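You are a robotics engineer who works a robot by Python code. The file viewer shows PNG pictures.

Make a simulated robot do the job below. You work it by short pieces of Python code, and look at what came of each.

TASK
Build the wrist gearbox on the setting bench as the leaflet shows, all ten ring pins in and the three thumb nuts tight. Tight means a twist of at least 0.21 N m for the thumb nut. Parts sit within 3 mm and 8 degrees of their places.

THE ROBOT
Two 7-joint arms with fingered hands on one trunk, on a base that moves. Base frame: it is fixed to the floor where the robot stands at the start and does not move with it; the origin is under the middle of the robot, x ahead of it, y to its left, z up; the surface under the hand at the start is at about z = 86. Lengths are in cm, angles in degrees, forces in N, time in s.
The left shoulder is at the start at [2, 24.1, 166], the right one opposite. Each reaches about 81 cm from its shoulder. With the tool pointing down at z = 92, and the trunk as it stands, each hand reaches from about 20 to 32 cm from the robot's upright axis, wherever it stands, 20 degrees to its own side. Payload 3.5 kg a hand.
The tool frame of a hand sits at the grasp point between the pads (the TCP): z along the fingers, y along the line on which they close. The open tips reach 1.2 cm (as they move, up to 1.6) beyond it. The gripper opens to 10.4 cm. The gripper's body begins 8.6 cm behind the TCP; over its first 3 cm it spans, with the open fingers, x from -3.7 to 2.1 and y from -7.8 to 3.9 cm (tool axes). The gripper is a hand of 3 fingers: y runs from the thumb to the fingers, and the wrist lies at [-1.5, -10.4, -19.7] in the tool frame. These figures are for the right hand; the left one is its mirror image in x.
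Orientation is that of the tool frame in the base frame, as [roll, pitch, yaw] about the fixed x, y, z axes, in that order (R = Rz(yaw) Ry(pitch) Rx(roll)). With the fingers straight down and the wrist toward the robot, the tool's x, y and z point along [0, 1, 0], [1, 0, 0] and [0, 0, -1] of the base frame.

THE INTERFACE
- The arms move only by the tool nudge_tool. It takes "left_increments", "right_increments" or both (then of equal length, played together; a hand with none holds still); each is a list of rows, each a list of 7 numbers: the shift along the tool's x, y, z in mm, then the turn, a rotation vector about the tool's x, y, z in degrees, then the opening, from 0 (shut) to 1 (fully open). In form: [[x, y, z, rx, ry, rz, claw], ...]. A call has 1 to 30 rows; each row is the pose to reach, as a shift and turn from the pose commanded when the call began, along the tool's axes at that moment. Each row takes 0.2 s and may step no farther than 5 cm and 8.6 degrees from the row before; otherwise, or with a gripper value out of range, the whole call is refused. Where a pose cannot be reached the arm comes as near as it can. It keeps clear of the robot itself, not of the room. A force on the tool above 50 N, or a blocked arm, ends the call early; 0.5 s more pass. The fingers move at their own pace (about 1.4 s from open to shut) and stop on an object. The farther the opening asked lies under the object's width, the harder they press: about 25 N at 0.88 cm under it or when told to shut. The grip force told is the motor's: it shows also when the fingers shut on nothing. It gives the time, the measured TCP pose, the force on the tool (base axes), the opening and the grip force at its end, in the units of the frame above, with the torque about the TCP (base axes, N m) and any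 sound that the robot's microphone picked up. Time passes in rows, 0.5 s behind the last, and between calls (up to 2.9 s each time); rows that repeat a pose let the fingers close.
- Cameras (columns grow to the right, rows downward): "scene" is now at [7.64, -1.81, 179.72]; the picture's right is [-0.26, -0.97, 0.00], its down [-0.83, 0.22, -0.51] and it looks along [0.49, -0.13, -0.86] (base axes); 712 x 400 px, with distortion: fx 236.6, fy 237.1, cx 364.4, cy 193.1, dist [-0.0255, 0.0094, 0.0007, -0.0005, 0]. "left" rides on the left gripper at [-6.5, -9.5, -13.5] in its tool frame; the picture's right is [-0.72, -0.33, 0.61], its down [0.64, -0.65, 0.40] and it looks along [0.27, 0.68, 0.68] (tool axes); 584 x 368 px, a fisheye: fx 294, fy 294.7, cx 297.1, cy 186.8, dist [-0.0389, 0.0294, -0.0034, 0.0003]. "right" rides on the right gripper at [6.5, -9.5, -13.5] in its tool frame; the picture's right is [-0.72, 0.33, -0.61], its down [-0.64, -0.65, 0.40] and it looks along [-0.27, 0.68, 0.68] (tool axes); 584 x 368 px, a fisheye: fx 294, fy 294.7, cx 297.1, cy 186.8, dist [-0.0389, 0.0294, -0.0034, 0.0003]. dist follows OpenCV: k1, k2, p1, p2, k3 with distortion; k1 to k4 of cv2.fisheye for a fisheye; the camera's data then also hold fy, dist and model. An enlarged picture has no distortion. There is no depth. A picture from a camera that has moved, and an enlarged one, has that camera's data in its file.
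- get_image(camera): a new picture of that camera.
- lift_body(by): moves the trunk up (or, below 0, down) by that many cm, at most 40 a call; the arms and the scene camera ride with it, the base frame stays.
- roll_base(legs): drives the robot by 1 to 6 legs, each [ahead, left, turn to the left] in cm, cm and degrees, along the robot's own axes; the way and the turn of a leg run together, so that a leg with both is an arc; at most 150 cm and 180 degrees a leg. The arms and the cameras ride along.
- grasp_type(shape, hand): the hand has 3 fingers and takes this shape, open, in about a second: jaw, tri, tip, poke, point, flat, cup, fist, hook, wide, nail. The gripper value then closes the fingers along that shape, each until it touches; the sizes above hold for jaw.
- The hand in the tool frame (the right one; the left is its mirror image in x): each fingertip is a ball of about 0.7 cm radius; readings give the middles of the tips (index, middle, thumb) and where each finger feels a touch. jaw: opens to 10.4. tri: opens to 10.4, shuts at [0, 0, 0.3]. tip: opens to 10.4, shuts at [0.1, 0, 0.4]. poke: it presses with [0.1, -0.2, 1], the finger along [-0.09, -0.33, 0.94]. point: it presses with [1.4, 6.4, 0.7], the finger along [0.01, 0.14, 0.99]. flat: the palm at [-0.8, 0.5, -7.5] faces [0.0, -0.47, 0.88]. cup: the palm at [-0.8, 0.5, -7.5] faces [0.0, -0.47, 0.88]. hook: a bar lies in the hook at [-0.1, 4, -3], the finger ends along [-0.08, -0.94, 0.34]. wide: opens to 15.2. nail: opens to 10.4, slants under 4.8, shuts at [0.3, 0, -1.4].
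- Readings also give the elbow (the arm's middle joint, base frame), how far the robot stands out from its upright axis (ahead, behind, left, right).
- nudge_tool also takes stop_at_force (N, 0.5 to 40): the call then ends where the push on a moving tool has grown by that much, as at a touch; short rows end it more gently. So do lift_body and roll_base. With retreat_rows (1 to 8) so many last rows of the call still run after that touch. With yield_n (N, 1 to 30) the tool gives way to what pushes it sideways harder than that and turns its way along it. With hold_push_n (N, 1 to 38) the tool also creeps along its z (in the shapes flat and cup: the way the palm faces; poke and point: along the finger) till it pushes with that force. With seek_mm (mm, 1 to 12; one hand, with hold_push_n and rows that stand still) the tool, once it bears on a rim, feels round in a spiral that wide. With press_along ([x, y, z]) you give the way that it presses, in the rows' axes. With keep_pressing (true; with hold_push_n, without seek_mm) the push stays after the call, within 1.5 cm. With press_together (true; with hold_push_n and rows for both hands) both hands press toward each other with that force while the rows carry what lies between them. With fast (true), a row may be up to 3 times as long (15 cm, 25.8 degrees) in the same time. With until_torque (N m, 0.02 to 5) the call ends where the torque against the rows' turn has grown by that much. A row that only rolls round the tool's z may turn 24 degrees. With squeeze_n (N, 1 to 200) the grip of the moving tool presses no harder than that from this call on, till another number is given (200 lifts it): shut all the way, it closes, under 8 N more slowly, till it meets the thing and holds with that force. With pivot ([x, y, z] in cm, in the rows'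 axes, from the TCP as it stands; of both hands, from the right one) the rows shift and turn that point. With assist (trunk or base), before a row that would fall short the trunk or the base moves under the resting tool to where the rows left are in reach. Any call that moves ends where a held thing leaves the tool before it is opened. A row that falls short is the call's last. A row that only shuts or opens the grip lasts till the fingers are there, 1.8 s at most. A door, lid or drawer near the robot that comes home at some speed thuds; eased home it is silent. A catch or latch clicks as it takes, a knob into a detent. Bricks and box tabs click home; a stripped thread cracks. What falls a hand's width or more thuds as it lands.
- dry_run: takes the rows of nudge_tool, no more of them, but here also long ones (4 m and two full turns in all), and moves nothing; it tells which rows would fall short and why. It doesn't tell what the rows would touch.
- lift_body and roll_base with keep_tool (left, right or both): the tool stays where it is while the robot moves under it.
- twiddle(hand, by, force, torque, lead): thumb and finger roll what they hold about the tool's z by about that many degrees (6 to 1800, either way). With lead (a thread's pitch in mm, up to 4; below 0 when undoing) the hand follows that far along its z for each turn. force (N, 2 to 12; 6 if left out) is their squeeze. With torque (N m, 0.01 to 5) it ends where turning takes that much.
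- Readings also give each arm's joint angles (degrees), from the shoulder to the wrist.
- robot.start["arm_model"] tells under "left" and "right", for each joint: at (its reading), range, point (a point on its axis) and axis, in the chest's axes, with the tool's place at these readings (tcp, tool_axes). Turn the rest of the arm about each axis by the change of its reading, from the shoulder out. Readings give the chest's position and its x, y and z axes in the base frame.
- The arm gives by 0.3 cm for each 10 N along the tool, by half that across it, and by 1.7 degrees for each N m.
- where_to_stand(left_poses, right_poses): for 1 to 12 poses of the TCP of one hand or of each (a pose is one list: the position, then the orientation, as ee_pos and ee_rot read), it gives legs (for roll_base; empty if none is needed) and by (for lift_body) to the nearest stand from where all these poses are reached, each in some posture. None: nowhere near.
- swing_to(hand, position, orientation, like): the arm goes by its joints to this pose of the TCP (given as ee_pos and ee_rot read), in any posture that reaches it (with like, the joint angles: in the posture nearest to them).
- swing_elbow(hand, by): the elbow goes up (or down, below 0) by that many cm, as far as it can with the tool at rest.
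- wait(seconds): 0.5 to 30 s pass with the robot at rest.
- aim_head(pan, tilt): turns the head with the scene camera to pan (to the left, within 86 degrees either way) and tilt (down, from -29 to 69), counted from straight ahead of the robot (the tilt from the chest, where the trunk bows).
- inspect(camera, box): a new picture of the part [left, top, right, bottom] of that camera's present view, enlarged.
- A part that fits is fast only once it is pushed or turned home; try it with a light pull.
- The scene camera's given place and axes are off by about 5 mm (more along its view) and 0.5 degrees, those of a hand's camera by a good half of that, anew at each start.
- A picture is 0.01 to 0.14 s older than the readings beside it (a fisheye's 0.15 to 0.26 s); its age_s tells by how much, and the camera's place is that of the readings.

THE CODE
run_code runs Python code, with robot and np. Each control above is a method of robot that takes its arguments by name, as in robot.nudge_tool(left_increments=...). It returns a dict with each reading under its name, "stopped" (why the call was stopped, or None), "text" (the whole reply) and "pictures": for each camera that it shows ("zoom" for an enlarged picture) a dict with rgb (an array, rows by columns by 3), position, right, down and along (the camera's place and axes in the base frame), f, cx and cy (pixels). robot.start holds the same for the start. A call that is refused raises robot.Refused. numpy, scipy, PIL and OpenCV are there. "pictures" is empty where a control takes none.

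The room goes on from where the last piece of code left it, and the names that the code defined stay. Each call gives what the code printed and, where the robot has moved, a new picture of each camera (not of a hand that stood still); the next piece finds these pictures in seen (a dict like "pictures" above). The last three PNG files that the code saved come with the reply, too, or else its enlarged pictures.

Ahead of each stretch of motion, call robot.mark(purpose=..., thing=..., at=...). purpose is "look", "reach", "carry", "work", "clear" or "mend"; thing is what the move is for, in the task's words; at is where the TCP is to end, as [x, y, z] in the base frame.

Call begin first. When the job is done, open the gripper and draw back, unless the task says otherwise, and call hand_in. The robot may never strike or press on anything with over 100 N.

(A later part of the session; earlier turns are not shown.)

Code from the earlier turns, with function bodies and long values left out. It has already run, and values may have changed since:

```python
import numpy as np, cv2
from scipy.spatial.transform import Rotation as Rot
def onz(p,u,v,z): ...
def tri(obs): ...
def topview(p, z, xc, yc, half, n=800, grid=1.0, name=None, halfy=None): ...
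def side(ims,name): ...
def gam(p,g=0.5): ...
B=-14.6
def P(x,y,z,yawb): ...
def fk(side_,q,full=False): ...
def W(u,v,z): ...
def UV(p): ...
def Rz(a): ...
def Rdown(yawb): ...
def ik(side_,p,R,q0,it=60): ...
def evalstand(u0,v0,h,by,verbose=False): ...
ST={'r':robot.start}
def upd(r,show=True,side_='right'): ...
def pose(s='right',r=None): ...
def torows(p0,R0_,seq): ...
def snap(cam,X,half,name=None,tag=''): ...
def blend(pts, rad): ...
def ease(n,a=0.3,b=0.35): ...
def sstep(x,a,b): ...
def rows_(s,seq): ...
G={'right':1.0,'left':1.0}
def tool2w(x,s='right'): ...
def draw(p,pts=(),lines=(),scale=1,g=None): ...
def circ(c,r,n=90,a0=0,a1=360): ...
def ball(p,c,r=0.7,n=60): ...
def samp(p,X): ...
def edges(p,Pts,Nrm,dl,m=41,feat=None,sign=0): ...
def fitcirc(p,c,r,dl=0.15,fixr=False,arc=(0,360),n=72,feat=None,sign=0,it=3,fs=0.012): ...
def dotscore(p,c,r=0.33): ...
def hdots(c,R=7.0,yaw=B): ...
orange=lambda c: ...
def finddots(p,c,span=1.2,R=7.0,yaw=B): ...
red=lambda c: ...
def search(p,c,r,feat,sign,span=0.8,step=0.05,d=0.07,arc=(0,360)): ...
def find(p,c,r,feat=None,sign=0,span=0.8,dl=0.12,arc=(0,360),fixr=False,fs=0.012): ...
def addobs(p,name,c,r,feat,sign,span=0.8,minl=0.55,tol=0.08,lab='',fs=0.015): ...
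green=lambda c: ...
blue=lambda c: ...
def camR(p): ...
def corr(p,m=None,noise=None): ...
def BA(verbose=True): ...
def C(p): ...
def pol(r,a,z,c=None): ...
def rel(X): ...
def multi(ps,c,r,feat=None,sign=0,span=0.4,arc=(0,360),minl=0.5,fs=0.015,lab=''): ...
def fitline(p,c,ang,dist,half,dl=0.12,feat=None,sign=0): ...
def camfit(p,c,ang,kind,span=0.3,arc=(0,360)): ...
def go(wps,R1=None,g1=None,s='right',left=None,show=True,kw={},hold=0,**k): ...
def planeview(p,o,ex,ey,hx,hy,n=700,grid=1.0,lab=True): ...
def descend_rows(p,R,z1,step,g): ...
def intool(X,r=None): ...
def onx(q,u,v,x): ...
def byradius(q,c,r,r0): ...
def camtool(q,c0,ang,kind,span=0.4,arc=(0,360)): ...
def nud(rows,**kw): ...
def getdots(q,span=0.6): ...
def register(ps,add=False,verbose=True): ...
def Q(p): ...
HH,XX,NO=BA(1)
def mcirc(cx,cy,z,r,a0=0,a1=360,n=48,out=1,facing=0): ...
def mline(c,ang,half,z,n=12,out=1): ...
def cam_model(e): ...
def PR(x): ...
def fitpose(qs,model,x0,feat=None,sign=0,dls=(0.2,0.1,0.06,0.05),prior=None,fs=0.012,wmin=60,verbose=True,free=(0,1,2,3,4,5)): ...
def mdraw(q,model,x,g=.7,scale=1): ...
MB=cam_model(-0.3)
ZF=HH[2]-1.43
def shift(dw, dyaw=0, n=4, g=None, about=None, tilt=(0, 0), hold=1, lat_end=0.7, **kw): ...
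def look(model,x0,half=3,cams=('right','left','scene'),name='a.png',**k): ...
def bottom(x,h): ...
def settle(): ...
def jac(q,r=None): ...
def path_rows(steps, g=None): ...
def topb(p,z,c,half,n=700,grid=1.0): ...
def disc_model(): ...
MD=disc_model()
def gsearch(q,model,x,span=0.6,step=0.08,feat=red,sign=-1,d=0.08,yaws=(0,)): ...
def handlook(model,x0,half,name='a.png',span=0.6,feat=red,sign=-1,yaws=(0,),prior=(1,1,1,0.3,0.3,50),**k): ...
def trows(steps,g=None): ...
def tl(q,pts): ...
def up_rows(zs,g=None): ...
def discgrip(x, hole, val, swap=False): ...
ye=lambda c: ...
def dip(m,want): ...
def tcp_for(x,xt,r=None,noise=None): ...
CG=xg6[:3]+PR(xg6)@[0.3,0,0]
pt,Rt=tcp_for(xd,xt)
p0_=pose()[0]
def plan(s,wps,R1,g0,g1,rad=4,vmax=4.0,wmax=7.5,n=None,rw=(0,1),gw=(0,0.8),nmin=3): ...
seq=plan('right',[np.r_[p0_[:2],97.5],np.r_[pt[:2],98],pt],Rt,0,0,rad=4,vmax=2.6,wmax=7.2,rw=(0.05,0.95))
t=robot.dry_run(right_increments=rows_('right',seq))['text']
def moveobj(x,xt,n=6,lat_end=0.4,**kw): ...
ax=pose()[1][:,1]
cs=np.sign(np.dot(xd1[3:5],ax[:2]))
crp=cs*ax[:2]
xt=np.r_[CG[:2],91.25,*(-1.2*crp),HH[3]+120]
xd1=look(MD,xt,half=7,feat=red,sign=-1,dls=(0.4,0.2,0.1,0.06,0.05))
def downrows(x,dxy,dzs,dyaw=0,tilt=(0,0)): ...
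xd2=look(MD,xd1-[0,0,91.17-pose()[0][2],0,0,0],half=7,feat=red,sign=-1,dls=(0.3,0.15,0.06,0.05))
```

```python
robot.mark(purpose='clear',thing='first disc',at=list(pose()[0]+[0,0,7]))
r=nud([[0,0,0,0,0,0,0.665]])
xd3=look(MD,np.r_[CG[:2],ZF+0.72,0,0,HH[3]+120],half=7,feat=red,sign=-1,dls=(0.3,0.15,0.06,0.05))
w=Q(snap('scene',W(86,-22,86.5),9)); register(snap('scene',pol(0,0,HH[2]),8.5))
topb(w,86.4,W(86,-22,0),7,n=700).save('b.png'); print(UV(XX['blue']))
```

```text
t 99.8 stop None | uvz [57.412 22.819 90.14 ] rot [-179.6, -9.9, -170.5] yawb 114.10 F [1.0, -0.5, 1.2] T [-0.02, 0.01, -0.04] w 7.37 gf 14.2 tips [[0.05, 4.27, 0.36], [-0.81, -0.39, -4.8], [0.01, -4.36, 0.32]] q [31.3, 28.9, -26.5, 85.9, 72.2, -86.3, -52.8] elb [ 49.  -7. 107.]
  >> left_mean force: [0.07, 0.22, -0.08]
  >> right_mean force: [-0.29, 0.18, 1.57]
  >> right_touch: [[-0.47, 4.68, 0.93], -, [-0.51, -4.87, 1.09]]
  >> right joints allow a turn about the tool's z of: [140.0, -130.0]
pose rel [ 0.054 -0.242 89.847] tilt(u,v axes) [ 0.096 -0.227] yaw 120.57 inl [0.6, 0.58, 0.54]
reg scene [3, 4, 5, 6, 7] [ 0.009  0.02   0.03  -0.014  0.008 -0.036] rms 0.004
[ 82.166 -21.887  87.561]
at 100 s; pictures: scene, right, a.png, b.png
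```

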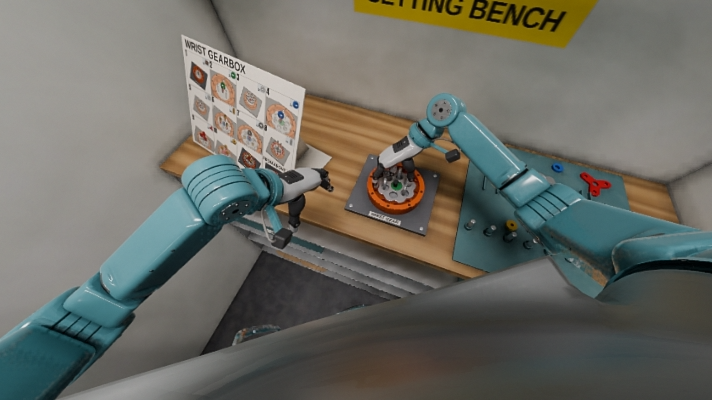

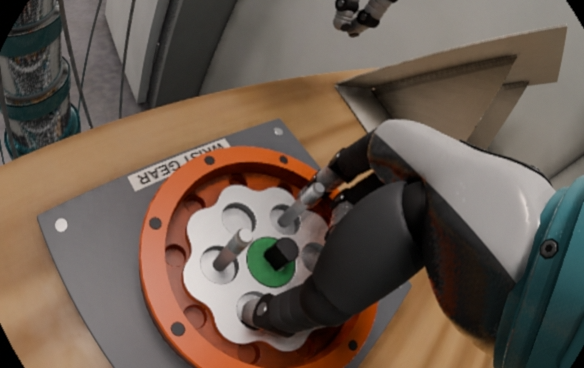

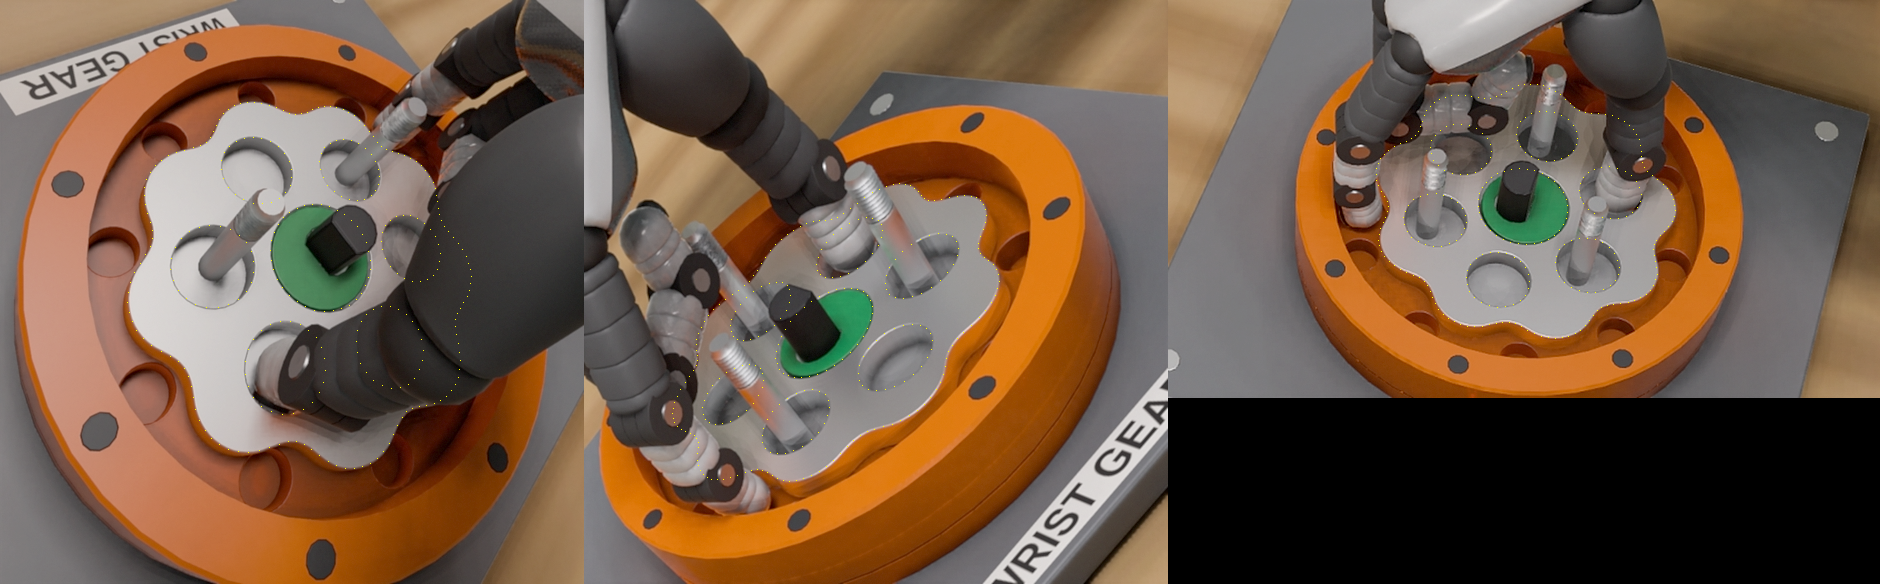

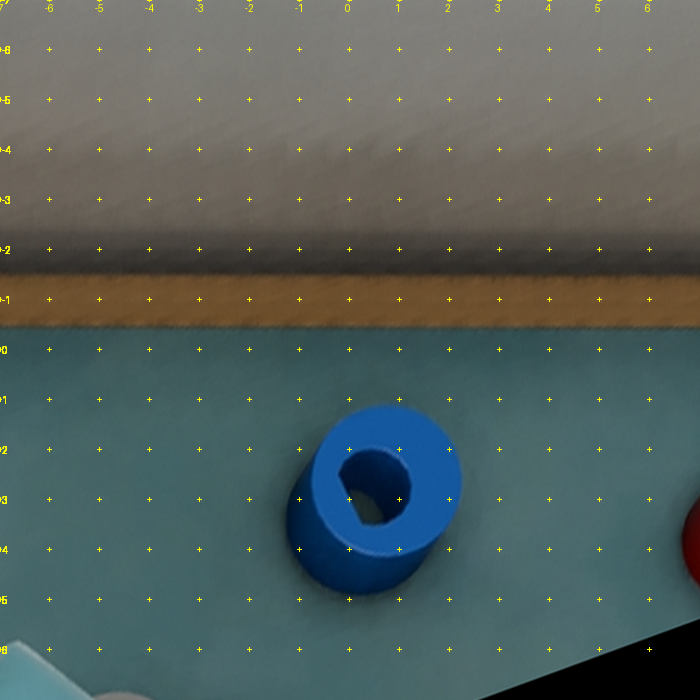

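```python
robot.mark(purpose='reach',thing='blue cam',at=list(XX['blue']-[0,0,1.4]))
p0_=pose()[0]
seq=plan('right',[p0_+[0,0,7.5],W(78.5,-20,98),W(80,-21.5,94.5)],Rdown(-45),G['right'],1.0,rad=3.5,vmax=3.5,wmax=8.3,rw=(0.07,1),gw=(0.12,0.9)); print(len(seq))
t=robot.dry_run(right_increments=rows_('right',seq))['text']; print(t)
if t.startswith('every'):
    r=nud(rows_('right',seq)); r=upd(robot.grasp_type(shape='nail',hand='right'))
    xd3=look(MD,xd3,half=7,cams=('left','scene'),feat=red,sign=-1,dls=(0.2,0.1,0.06,0.05))
    q=corr(snap('right',XX['blue'],3.5)); cb_,hb_,ab_=camtool(q,XX['blue'],B+115.8,'blue',span=0.8); draw(q,g=.7).save('b.png')
```

```text
31
Traceback (most recent call last):
  File "code71", line 5, in <module>
    t=robot.dry_run(right_increments=rows_('right',seq))['text']; print(t)
      ~~~~~~~~~~~~~^^^^^^^^^^^^^^^^^^^^^^^^^^^^^^^^^^^^^
Refused: the rows must be a list of 1 to 30 entries
at 100 s; pictures: none, as the robot has not moved
```

```python
seq=plan('right',[p0_+[0,0,7.5],W(78.5,-20,98),W(80,-21.5,94.5)],Rdown(-35),G['right'],1.0,rad=3.5,vmax=3.5,wmax=8.3,rw=(0.07,1),gw=(0.12,0.9)); print(len(seq))
t=robot.dry_run(right_increments=rows_('right',seq))['text']; print(t)
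if t.startswith('every'):
    r=nud(rows_('right',seq)); r=upd(robot.grasp_type(shape='nail',hand='right'))
    xd3=look(MD,xd3,half=7,cams=('left','scene'),feat=red,sign=-1,dls=(0.2,0.1,0.06,0.05))
    q=corr(snap('right',XX['blue'],3.5)); cb_,hb_,ab_=camtool(q,XX['blue'],B+115.8,'blue',span=0.8); draw(q,g=.7).save('b.png')
```

```text
29
every row is in reach
right fingertips at the last pose, as now bent (base frame): [[75.0, -44.3, 93.8], [71.3, -41.4, 99.0], [69.3, -37.7, 93.9]]
t 101.2 stop stopped in row 5 (right hand): the held thing left the tool; the commanded pose is now the measured one | uvz [57.582 22.842 91.55 ] rot [-179.7, -10.0, -170.6] yawb 114.00 F [0.2, 1.1, 0.2] T [0.01, -0.04, 0.0] w 7.21 gf 0.1 tips [[0.02, 4.22, 0.41], [-0.93, -0.41, -4.68], [-0.04, -4.21, 0.37]] q [31.9, 29.6, -26.1, 88.0, 73.0, -87.7, -50.7] elb [ 50.  -7. 108.]
  >> right joints allow a turn about the tool's z of: [140.0, -130.0]
  >> stopped in row 5 (right hand): the held thing left the tool; the commanded pose is now the measured one
t 102.1 stop None | uvz [57.579 22.811 91.58 ] rot [-179.7, -10.0, -170.6] yawb 114.00 F [-0.2, 0.4, -0.2] T [-0.04, 0.0, -0.03] w 9.8 gf 0.0 tips [[-0.01, 5.79, 0.22], [-0.93, -0.41, -4.68], [0.03, -5.92, 0.2]] q [31.9, 29.6, -26.1, 88.1, 73.0, -87.7, -50.7] elb [ 50.  -7. 108.]
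pose rel [ 0.103 -0.3   89.816] tilt(u,v axes) [-0.032 -0.258] yaw 120.58 inl [0.65, 0.71]
Traceback (most recent call last):
  File "code72", line 7, in <module>
    q=corr(snap('right',XX['blue'],3.5)); cb_,hb_,ab_=camtool(q,XX['blue'],B+115.8,'blue',span=0.8); draw(q,g=.7).save('b.png')
           ~~~~^^^^^^^^^^^^^^^^^^^^^^^^
  File "code14", line 8, in snap
    p=dict(zoom(cam,np.round(box),name)); p['cam']=cam; p['tag']=tag
           ~~~~^^^^^^^^^^^^^^^^^^^^^^^^
  File "code2", line 2, in zoom
    r=robot.inspect(camera=cam, box=[int(x) for x in box])
Refused: 741 is not a number from 0 to 368
at 109 s; pictures: scene, right, a.png
```

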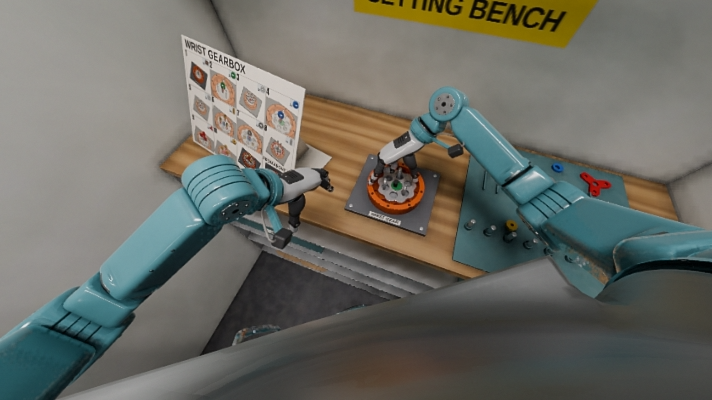

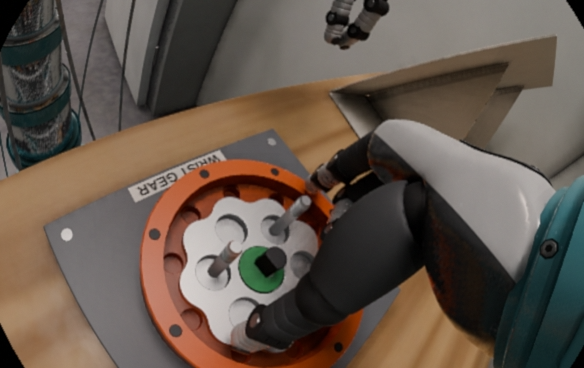

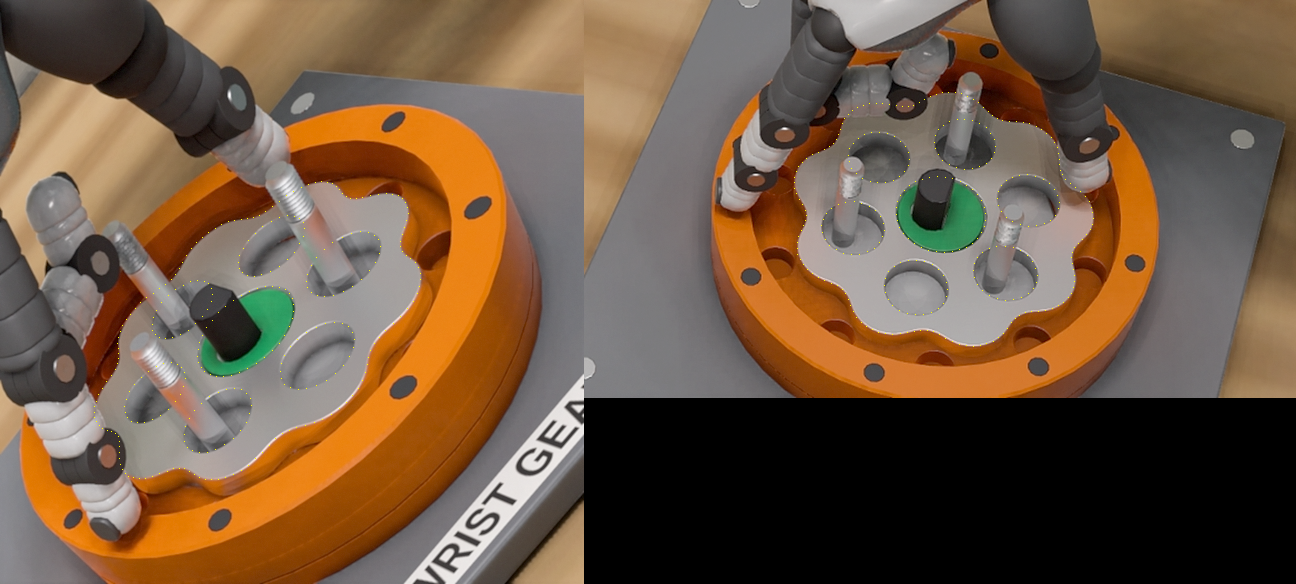

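```python
G['right']=1.0
class Stop(Exception): pass
def must(r):
    if r['stopped']: raise Stop(r['stopped'])
    return r
def run(seq,check=True,**kw):
    rows=rows_('right',seq)
    if check:
        t=robot.dry_run(right_increments=rows)['text']
        if not t.startswith('every'): print(t); raise Stop('dry run')
    return nud(rows,**kw)
p0_=pose()[0]
seq=plan('right',[p0_+[0,0,6.5],W(78.5,-20,98),W(80.5,-21.7,93)],Rdown(-40),1.0,0.385,rad=3.5,vmax=3.5,wmax=8.3,rw=(0.06,1),gw=(0.3,0.9)); print(len(seq))
must(run(seq)); settle()
q=corr(snap('right',XX['blue'],3.5)); cb_,hb_,ab_=camtool(q,XX['blue'],B+115.8,'blue',span=0.8); draw(q,g=.7).save('b.png')
```

```text
29
t 117.2 stop None | uvz [ 80.552 -21.861  93.1  ] rot [-179.9, -0.1, 35.7] yawb -39.70 F [0.3, 0.4, 0.0] T [0.01, 0.02, 0.0] w 4.07 gf 0.0 tips [[0.1, 2.74, -1.37], [-0.93, -0.41, -4.68], [0.13, -2.79, -1.46]] q [3.8, 43.9, 24.8, 84.4, 11.1, -79.6, 52.0] elb [ 44. -21. 109.]
  >> right joints allow a turn about the tool's z of: [80.0, -100.0]
blue c [ 82.23  -21.77   87.853] r 1.480 inl 0.94 hole [ 82.096 -21.506  87.853] r 0.733 inl 0.96 flat(b) 115.5 d 0.498 ecc 0.297 at 116.9
at 118 s; pictures: scene, right, b.png
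```

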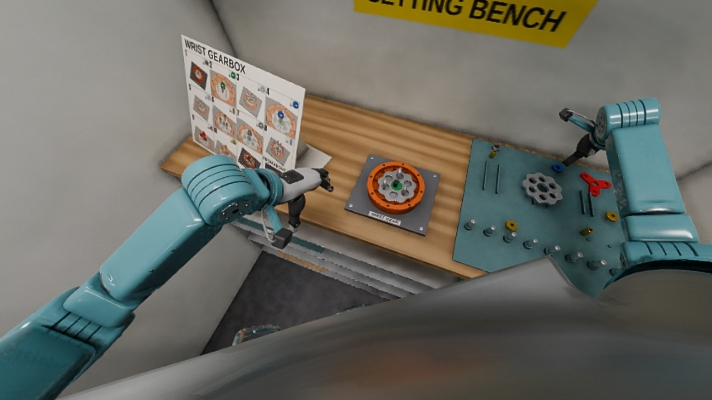

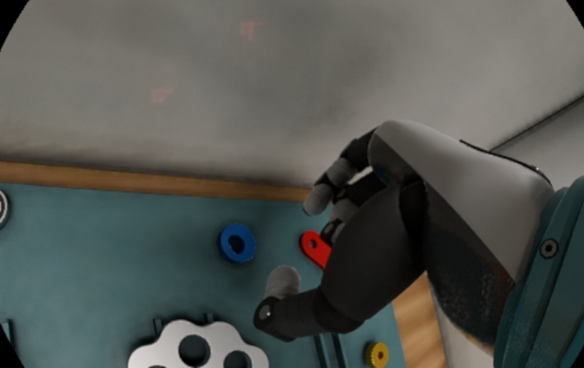

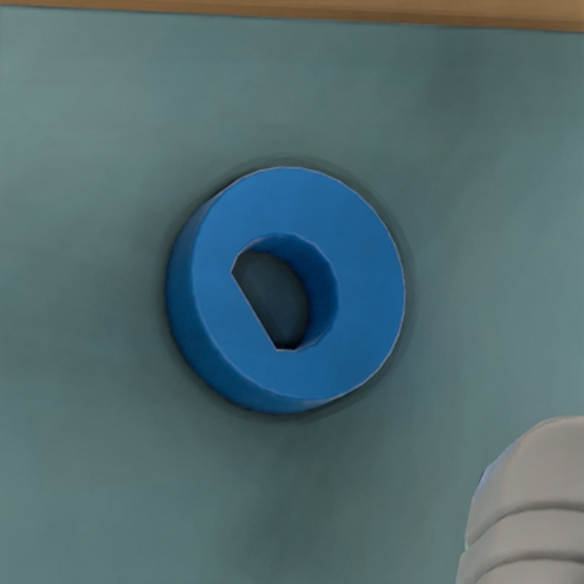

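```python
R1=Rdown(-63); tgt=cb_-R1@[0.05,-0.05,0]; tgt[2]=86.85
seq=plan('right',[tgt+[0,0,2.5],tgt],R1,G['right'],G['right'],rad=1.2,vmax=1.1,rw=(0,0.7))
must(run(seq,stop_at_force=4)); settle()
q=corr(snap('right',cb_,4)); cb_,hb_,ab_=camtool(q,cb_,B+115.8,'blue',span=0.6); print(intool(cb_)); draw(q,g=.7,scale=1.3).save('b.png')
```

```text
t 121.1 stop None | uvz [ 82.24  -21.639  86.76 ] rot [180.0, 0.0, 12.3] yawb -63.10 F [-0.7, -0.1, 0.5] T [0.01, -0.03, 0.02] w 4.07 gf 0.1 tips [[0.1, 2.74, -1.37], [-0.93, -0.41, -4.68], [0.13, -2.79, -1.46]] q [20.9, 38.2, 15.7, 61.1, -5.7, -78.8, 72.1] elb [ 48. -15. 108.]
  >> right joints allow a turn about the tool's z of: [30.0, -100.0]
blue c [ 82.256 -21.608  87.801] r 1.480 inl 0.90 hole [ 82.102 -21.329  87.801] r 0.738 inl 0.82 flat(b) 115.5 d 0.472 ecc 0.319 at 119.0
[ 0.079 -0.019 -1.021]
at 122 s; pictures: scene, right, b.png
```

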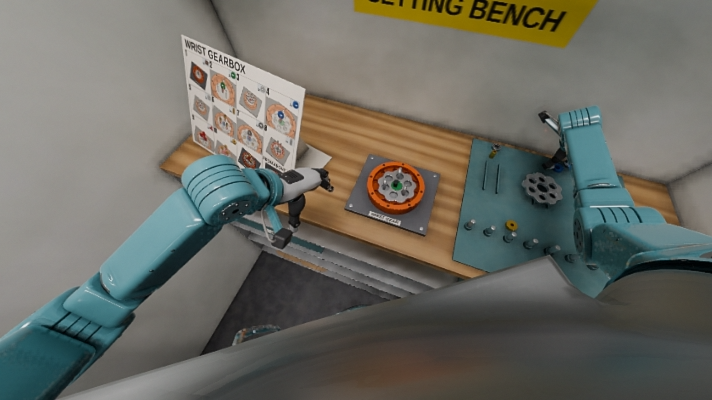

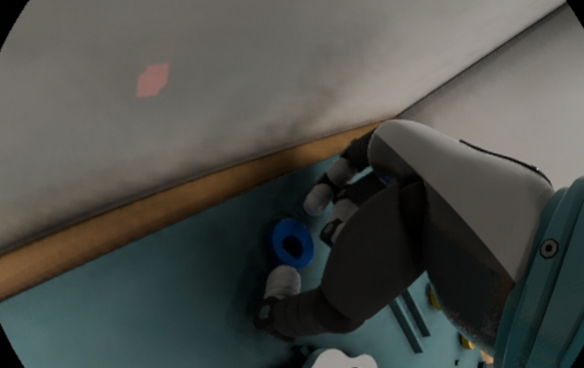

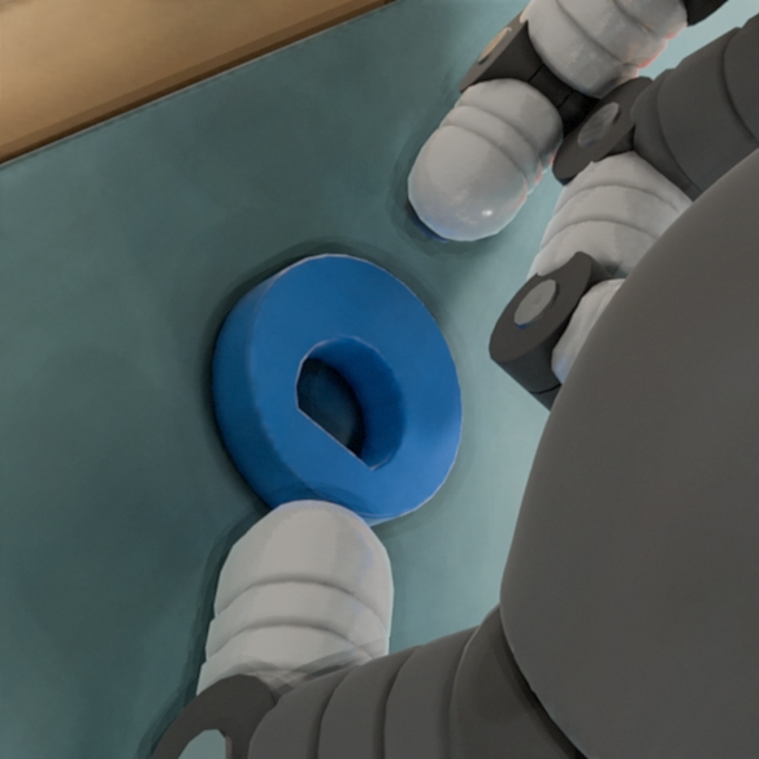

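```python
g=G['right']
r=must(nud([[0,0,2,0,0,0,g],[0,0,3,0,0,0,g],[0,0,3,0,0,0,g],[0,0,3,0,0,0,g]],hold_push_n=3))
if r.get('right_touch') and r['right_touch'][0] and r['right_touch'][2]:
    r=must(nud([[0,0,0,0,0,0,0.0]]*2,hold_push_n=3,squeeze_n=8))
    robot.mark(purpose='carry',thing='blue cam',at=list(pol(0,0,89.5)))
    r=must(nud(up_rows([0.3,0.9,1.7,2.5,3.1,3.4]))); settle()
q=corr(snap('right',tool2w([0,0,-1.3]),4)); cb_,hb_,ab_=camtool(q,tool2w([0.05,-0.1,-1.5]),B+115.8,'blue',span=0.5); print(intool(cb_),intool(hb_)); draw(q,g=.7,scale=1.3).save('b.png')
```

```text
t 122.6 stop None | uvz [ 82.179 -21.882  86.04 ] rot [-179.9, 0.0, 12.3] yawb -63.10 F [-0.1, 0.6, 0.1] T [-0.01, -0.01, 0.01] w 4.07 gf 0.0 tips [[0.1, 2.74, -1.37], [-0.93, -0.41, -4.68], [0.13, -2.79, -1.46]] q [21.0, 37.9, 15.6, 59.7, -6.0, -77.5, 72.4] elb [ 48. -14. 108.]
  >> left_mean force: [-0.12, 0.09, -0.55]
  >> right_mean force: [0.05, 0.12, 0.0]
  >> right joints allow a turn about the tool's z of: [30.0, -100.0]
blue c [ 82.168 -21.679  87.578] r 1.480 inl 0.85 hole [ 82.018 -21.404  87.578] r 0.743 inl 0.90 flat(b) 115.4 d 0.482 ecc 0.313 at 118.6
[ 0.082 -0.189 -1.538] [ 0.072 -0.502 -1.538]
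at 123 s; pictures: scene, right, b.png
```

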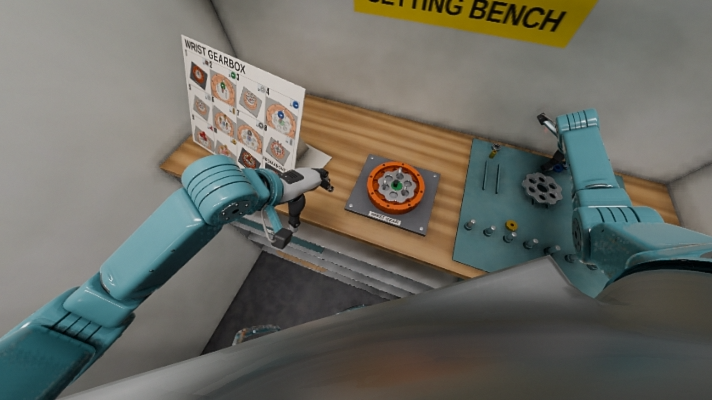

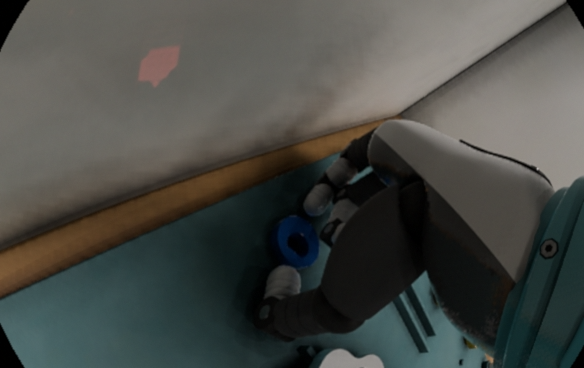

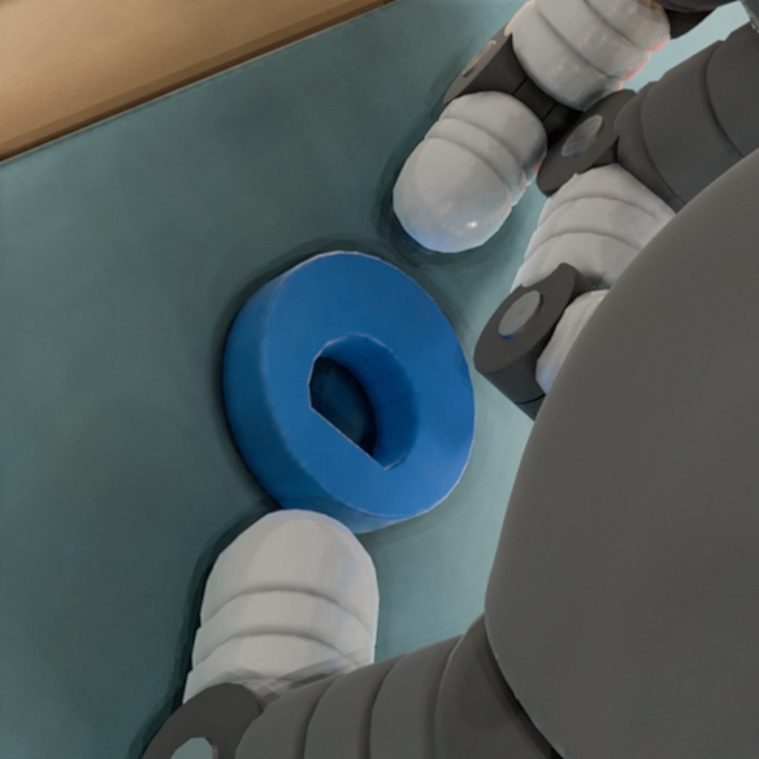

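```python
r=must(nud([[0,-0.5,0,0,0,0,g]]+[[0,-1,0,0,0,0,g]]*2,hold_push_n=3))
if r.get('right_touch'):
    r=must(nud([[0,0,0,0,0,0,0.0]]*2,hold_push_n=3,squeeze_n=8))
    robot.mark(purpose='carry',thing='blue cam',at=list(pol(0,0,89.5)))
    r=must(nud(up_rows([0.3,0.9,1.7,2.5,3.1,3.4]))); settle()
q=corr(snap('right',tool2w([0,0,-1.3]),4)); cb_,hb_,ab_=camtool(q,tool2w([0.05,-0.1,-1.5]),B+115.8,'blue',span=0.5); print(intool(cb_),intool(hb_)); draw(q,g=.7,scale=1.3).save('b.png')
```

```text
t 123.3 stop None | uvz [ 82.173 -21.739  86.2  ] rot [180.0, -0.1, 12.3] yawb -63.10 F [0.8, -1.2, 2.4] T [-0.07, -0.03, 0.0] w 4.11 gf 0.0 tips [[0.1, 2.74, -1.37], [-0.93, -0.41, -4.68], [0.13, -2.79, -1.46]] q [21.0, 37.7, 15.5, 59.7, -6.2, -77.4, 72.7] elb [ 48. -14. 108.]
  >> right_touch: [[0.46, 2.47, -0.66], -, [-0.14, -2.36, -0.66]]
  >> right joints allow a turn about the tool's z of: [30.0, -100.0]
t 124.2 stop None | uvz [ 82.156 -21.712  86.15 ] rot [179.8, 0.0, 12.5] yawb -62.90 F [-0.2, -1.2, 5.1] T [0.0, -0.01, -0.03] w 2.65 gf 4.4 tips [[0.15, 1.89, -1.42], [-0.93, -0.41, -4.68], [0.18, -2.24, -1.49]] q [21.0, 37.7, 15.5, 59.8, -6.2, -77.4, 72.7] elb [ 48. -14. 108.]
  >> left_mean force: [0.05, 0.39, -0.03]
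  >> right_mean force: [0.35, -0.91, 3.36]
  >> right_touch: [[0.44, 1.38, -0.97], -, [0.19, -1.7, -1.21]]
  >> right joints allow a turn about the tool's z of: [30.0, -100.0]
t 125.8 stop None | uvz [ 82.086 -21.524  89.45 ] rot [179.9, 0.1, 12.5] yawb -62.90 F [0.4, -0.6, -0.3] T [-0.01, 0.01, 0.02] w 2.35 gf 8.2 tips [[0.33, 1.87, -1.43], [-0.88, -0.33, -5.78], [0.17, -2.09, -1.46]] q [20.2, 39.0, 17.0, 66.2, -5.0, -83.4, 70.5] elb [ 48. -15. 109.]
  >> right_touch: [[-0.03, 1.44, -1.08], -, [0.09, -1.63, -1.19]]
  >> right joints allow a turn about the tool's z of: [40.0, -110.0]
blue c [ 82.187 -21.063  90.765] r 1.480 inl 0.64 hole [ 81.973 -21.009  90.765] r 0.797 inl 0.53 flat(b) 114.8 d 0.607 ecc 0.220 at 165.9
[ 0.321 -0.377 -1.337] [ 0.155 -0.522 -1.337]
at 126 s; pictures: scene, right, b.png
```

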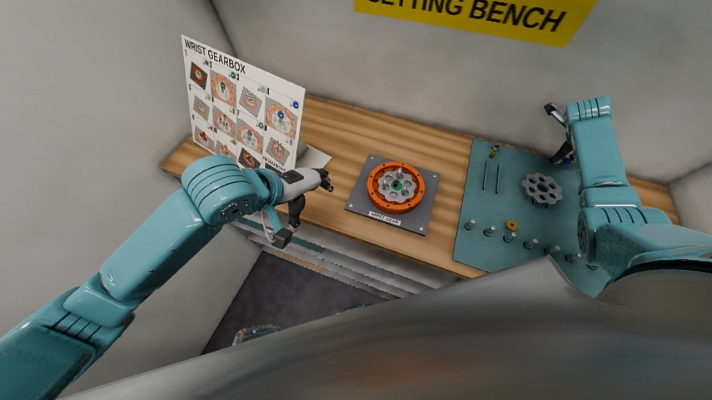

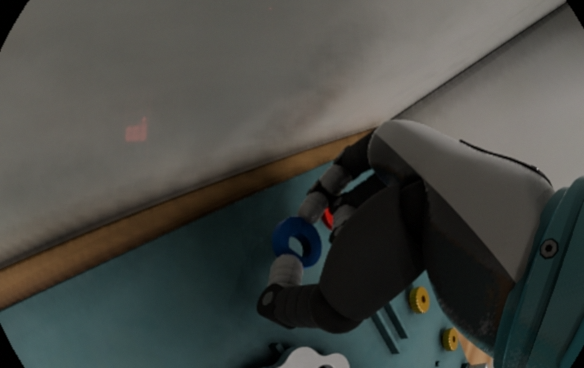

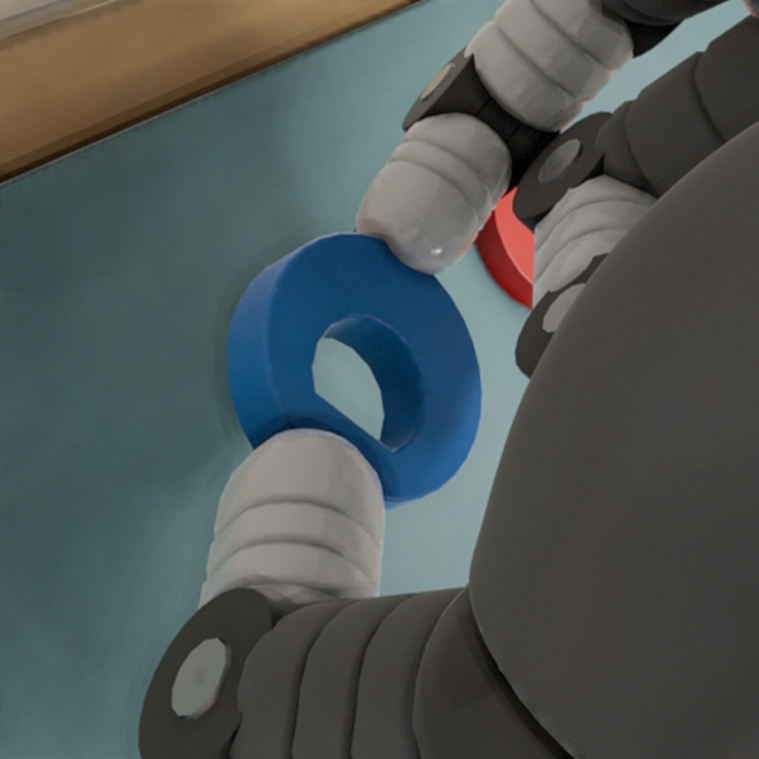

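```python
xb=fitpose([q],MB,np.r_[tool2w([0.1,-0.45,-1.52]),0,0,B+115.5],prior=(1,1,.05,1,1,5),dls=(0.25,0.15,0.08,0.05),wmin=40); print(intool(xb[:3]))
xb[3:5]=0; xb[5]=B+115.5
xt=np.r_[HH[:2],95.0,0,0,HH[3]+270]; pt,Rt=tcp_for(xb,xt); p0_=pose()[0]
seq=plan('right',[W(78.5,-20,96.5),np.r_[pt[:2],98.5],pt],Rt,0,0,rad=4.5,vmax=3.8,wmax=8.3,rw=(0.03,0.96)); print(len(seq))
print([ (round(UV(p)[0]+max((Rz(-B)@R@c)[0] for c in ([.85,6.2,-4],[2.4,5,-8],[9.6,-10,-15],[-2.8,5,-8])),1)) for p,R,g in seq[:12]])
must(run(seq)); settle()
xb1=look(MB,xt,dls=(0.3,0.15,0.08,0.05)); 
for q in ST['qs']: print(np.array(fitline(q,xb1[:3],xb1[5],0.497,0.42))-[HH[3],0])
```

```text
pose rel [ 24.411 -42.826  91.058] tilt(u,v axes) [-1.01   0.698] yaw 117.96 inl [0.77]
[ 0.148 -0.389 -1.629]
30
[np.float64(86.4), np.float64(86.3), np.float64(85.9), np.float64(85.4), np.float64(84.8), np.float64(83.9), np.float64(82.8), np.float64(81.8), np.float64(81.0), np.float64(80.1), np.float64(79.1), np.float64(78.0)]
t 132.6 stop None | uvz [57.941 22.016 93.47 ] rot [180.0, 0.0, 166.9] yawb 91.50 F [0.5, 0.1, -0.8] T [0.0, -0.03, -0.02] w 2.38 gf 7.9 tips [[0.28, 1.82, -1.45], [-0.96, -0.32, -5.88], [0.17, -2.09, -1.46]] q [21.5, 37.6, -24.7, 109.8, 57.9, -72.7, -23.8] elb [ 48. -13. 107.]
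  >> right_touch: [[-0.04, 1.33, -1.15], -, [0.08, -1.6, -1.16]]
  >> right joints allow a turn about the tool's z of: [120.0, -170.0]
pose rel [ 0.407 -0.072 94.838] tilt(u,v axes) [ 0.325 -1.138] yaw 272.64 inl [0.84, 0.7, 0.8]
[272.051   0.503]
[272.237   0.504]
[271.464   0.501]
at 133 s; pictures: scene, right, a.png
```

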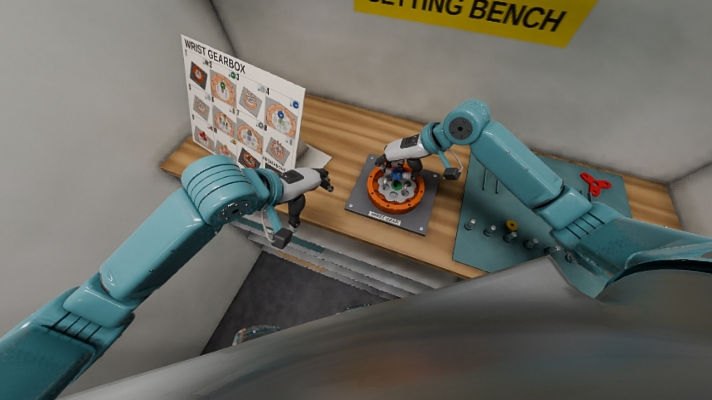

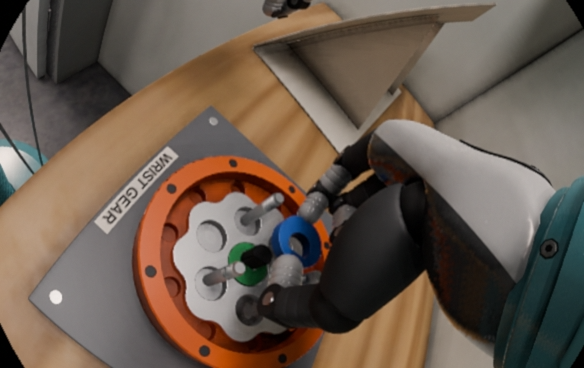

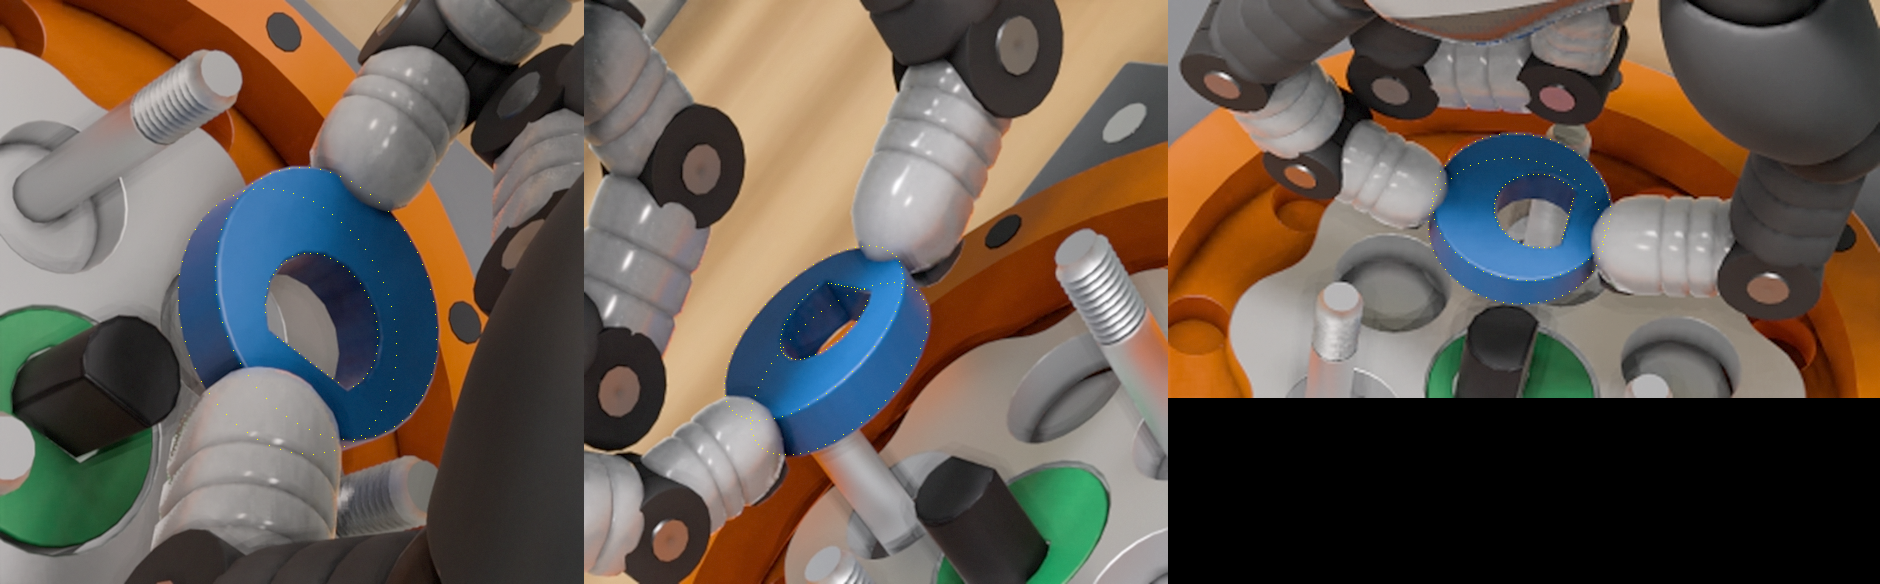

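```python
xb1[5]=HH[3]+272
xt=np.r_[HH[:2],92.55,0,0,HH[3]+270]
must(moveobj(xb1,xt,n=7,lat_end=0.35,stop_at_force=3)); settle()
xb2=look(MB,xt,dls=(0.3,0.15,0.08,0.05)); print(rel(bottom(xb2,.7)))
for q in ST['qs']: print(np.array(fitline(q,xb2[:3],xb2[5],0.497,0.42))-[HH[3],0])
```

```text
t 134.8 stop None | uvz [57.577 22.066 91.13 ] rot [-179.7, -0.8, 165.0] yawb 89.60 F [-0.5, 0.6, 0.6] T [-0.01, -0.03, -0.03] w 2.38 gf 8.6 tips [[0.28, 1.82, -1.45], [-0.96, -0.32, -5.88], [0.17, -2.09, -1.46]] q [19.4, 36.5, -25.5, 108.0, 55.6, -69.9, -23.4] elb [ 47. -13. 106.]
  >> right_touch: [[0.01, 1.37, -1.07], -, [0.12, -1.59, -1.17]]
  >> right joints allow a turn about the tool's z of: [120.0, -170.0]
pose rel [-0.045 -0.002 92.537] tilt(u,v axes) [-0.093 -0.61 ] yaw 271.00 inl [0.82, 0.79, 0.75]
[  -0.038   -0.003   91.837    0.038 -175.059]
[268.527   0.502]
[269.869   0.504]
[270.015   0.48 ]
at 135 s; pictures: scene, right, a.png
```

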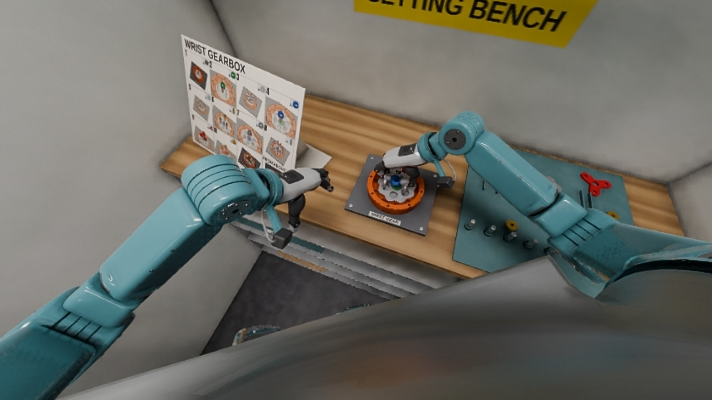

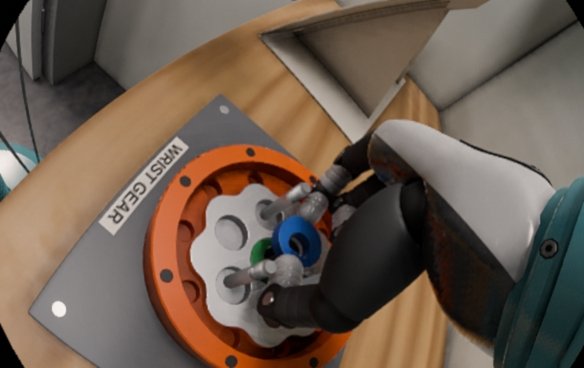

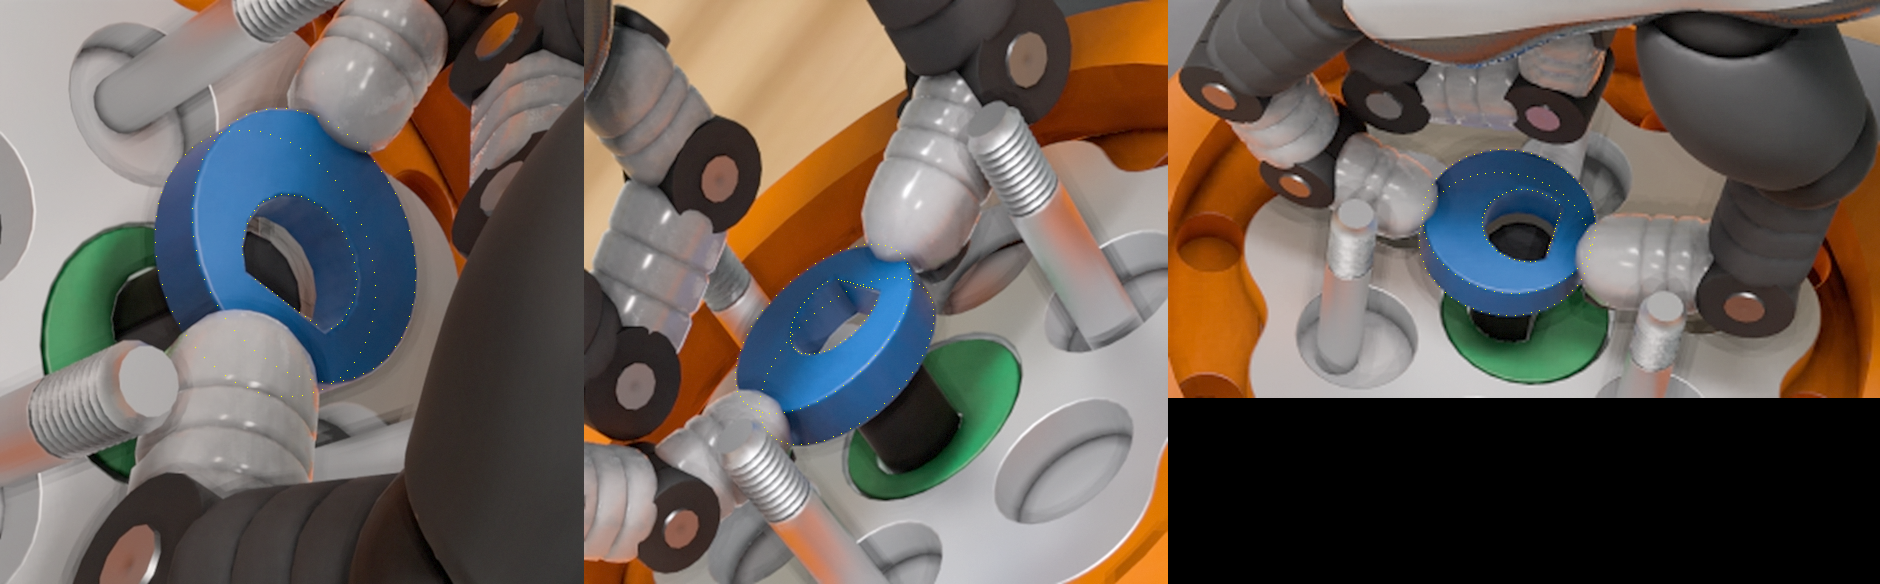

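```python
z0=pose()[0][2]
r=nud(downrows(xb2,HH[:2]-bottom(xb2,.7)[:2],[0.05,0.13,0.21,0.29,0.37,0.46,0.6,0.82,1.1,1.38,1.62,1.78,1.86]),stop_at_force=3); settle()
xb3=look(MB,xb2-[0,0,z0-pose()[0][2],0,0,0],dls=(0.3,0.15,0.08,0.05)); print(rel(bottom(xb3,.7)),ST['r']['right_mean force'])
```

```text
t 138.2 stop None | uvz [57.642 22.134 89.25 ] rot [-179.7, -0.8, 165.0] yawb 89.60 F [-0.3, 0.0, 1.1] T [-0.02, 0.02, 0.0] w 2.37 gf 8.2 tips [[0.28, 1.82, -1.45], [-0.96, -0.32, -5.88], [0.17, -2.09, -1.46]] q [18.4, 35.8, -26.3, 105.2, 55.1, -67.3, -25.6] elb [ 47. -13. 106.]
  >> right_touch: [[0.11, 1.39, -1.1], -, [0.05, -1.61, -1.12]]
  >> right joints allow a turn about the tool's z of: [110.0, -170.0]
pose rel [ 0.057  0.014 90.628] tilt(u,v axes) [0.698 0.077] yaw 274.87 inl [0.61, 0.66, 0.72]
[ 0.056  0.022 89.929  0.06  21.571] [-0.23, -0.24, -0.11]
at 139 s; pictures: scene, right, a.png
```

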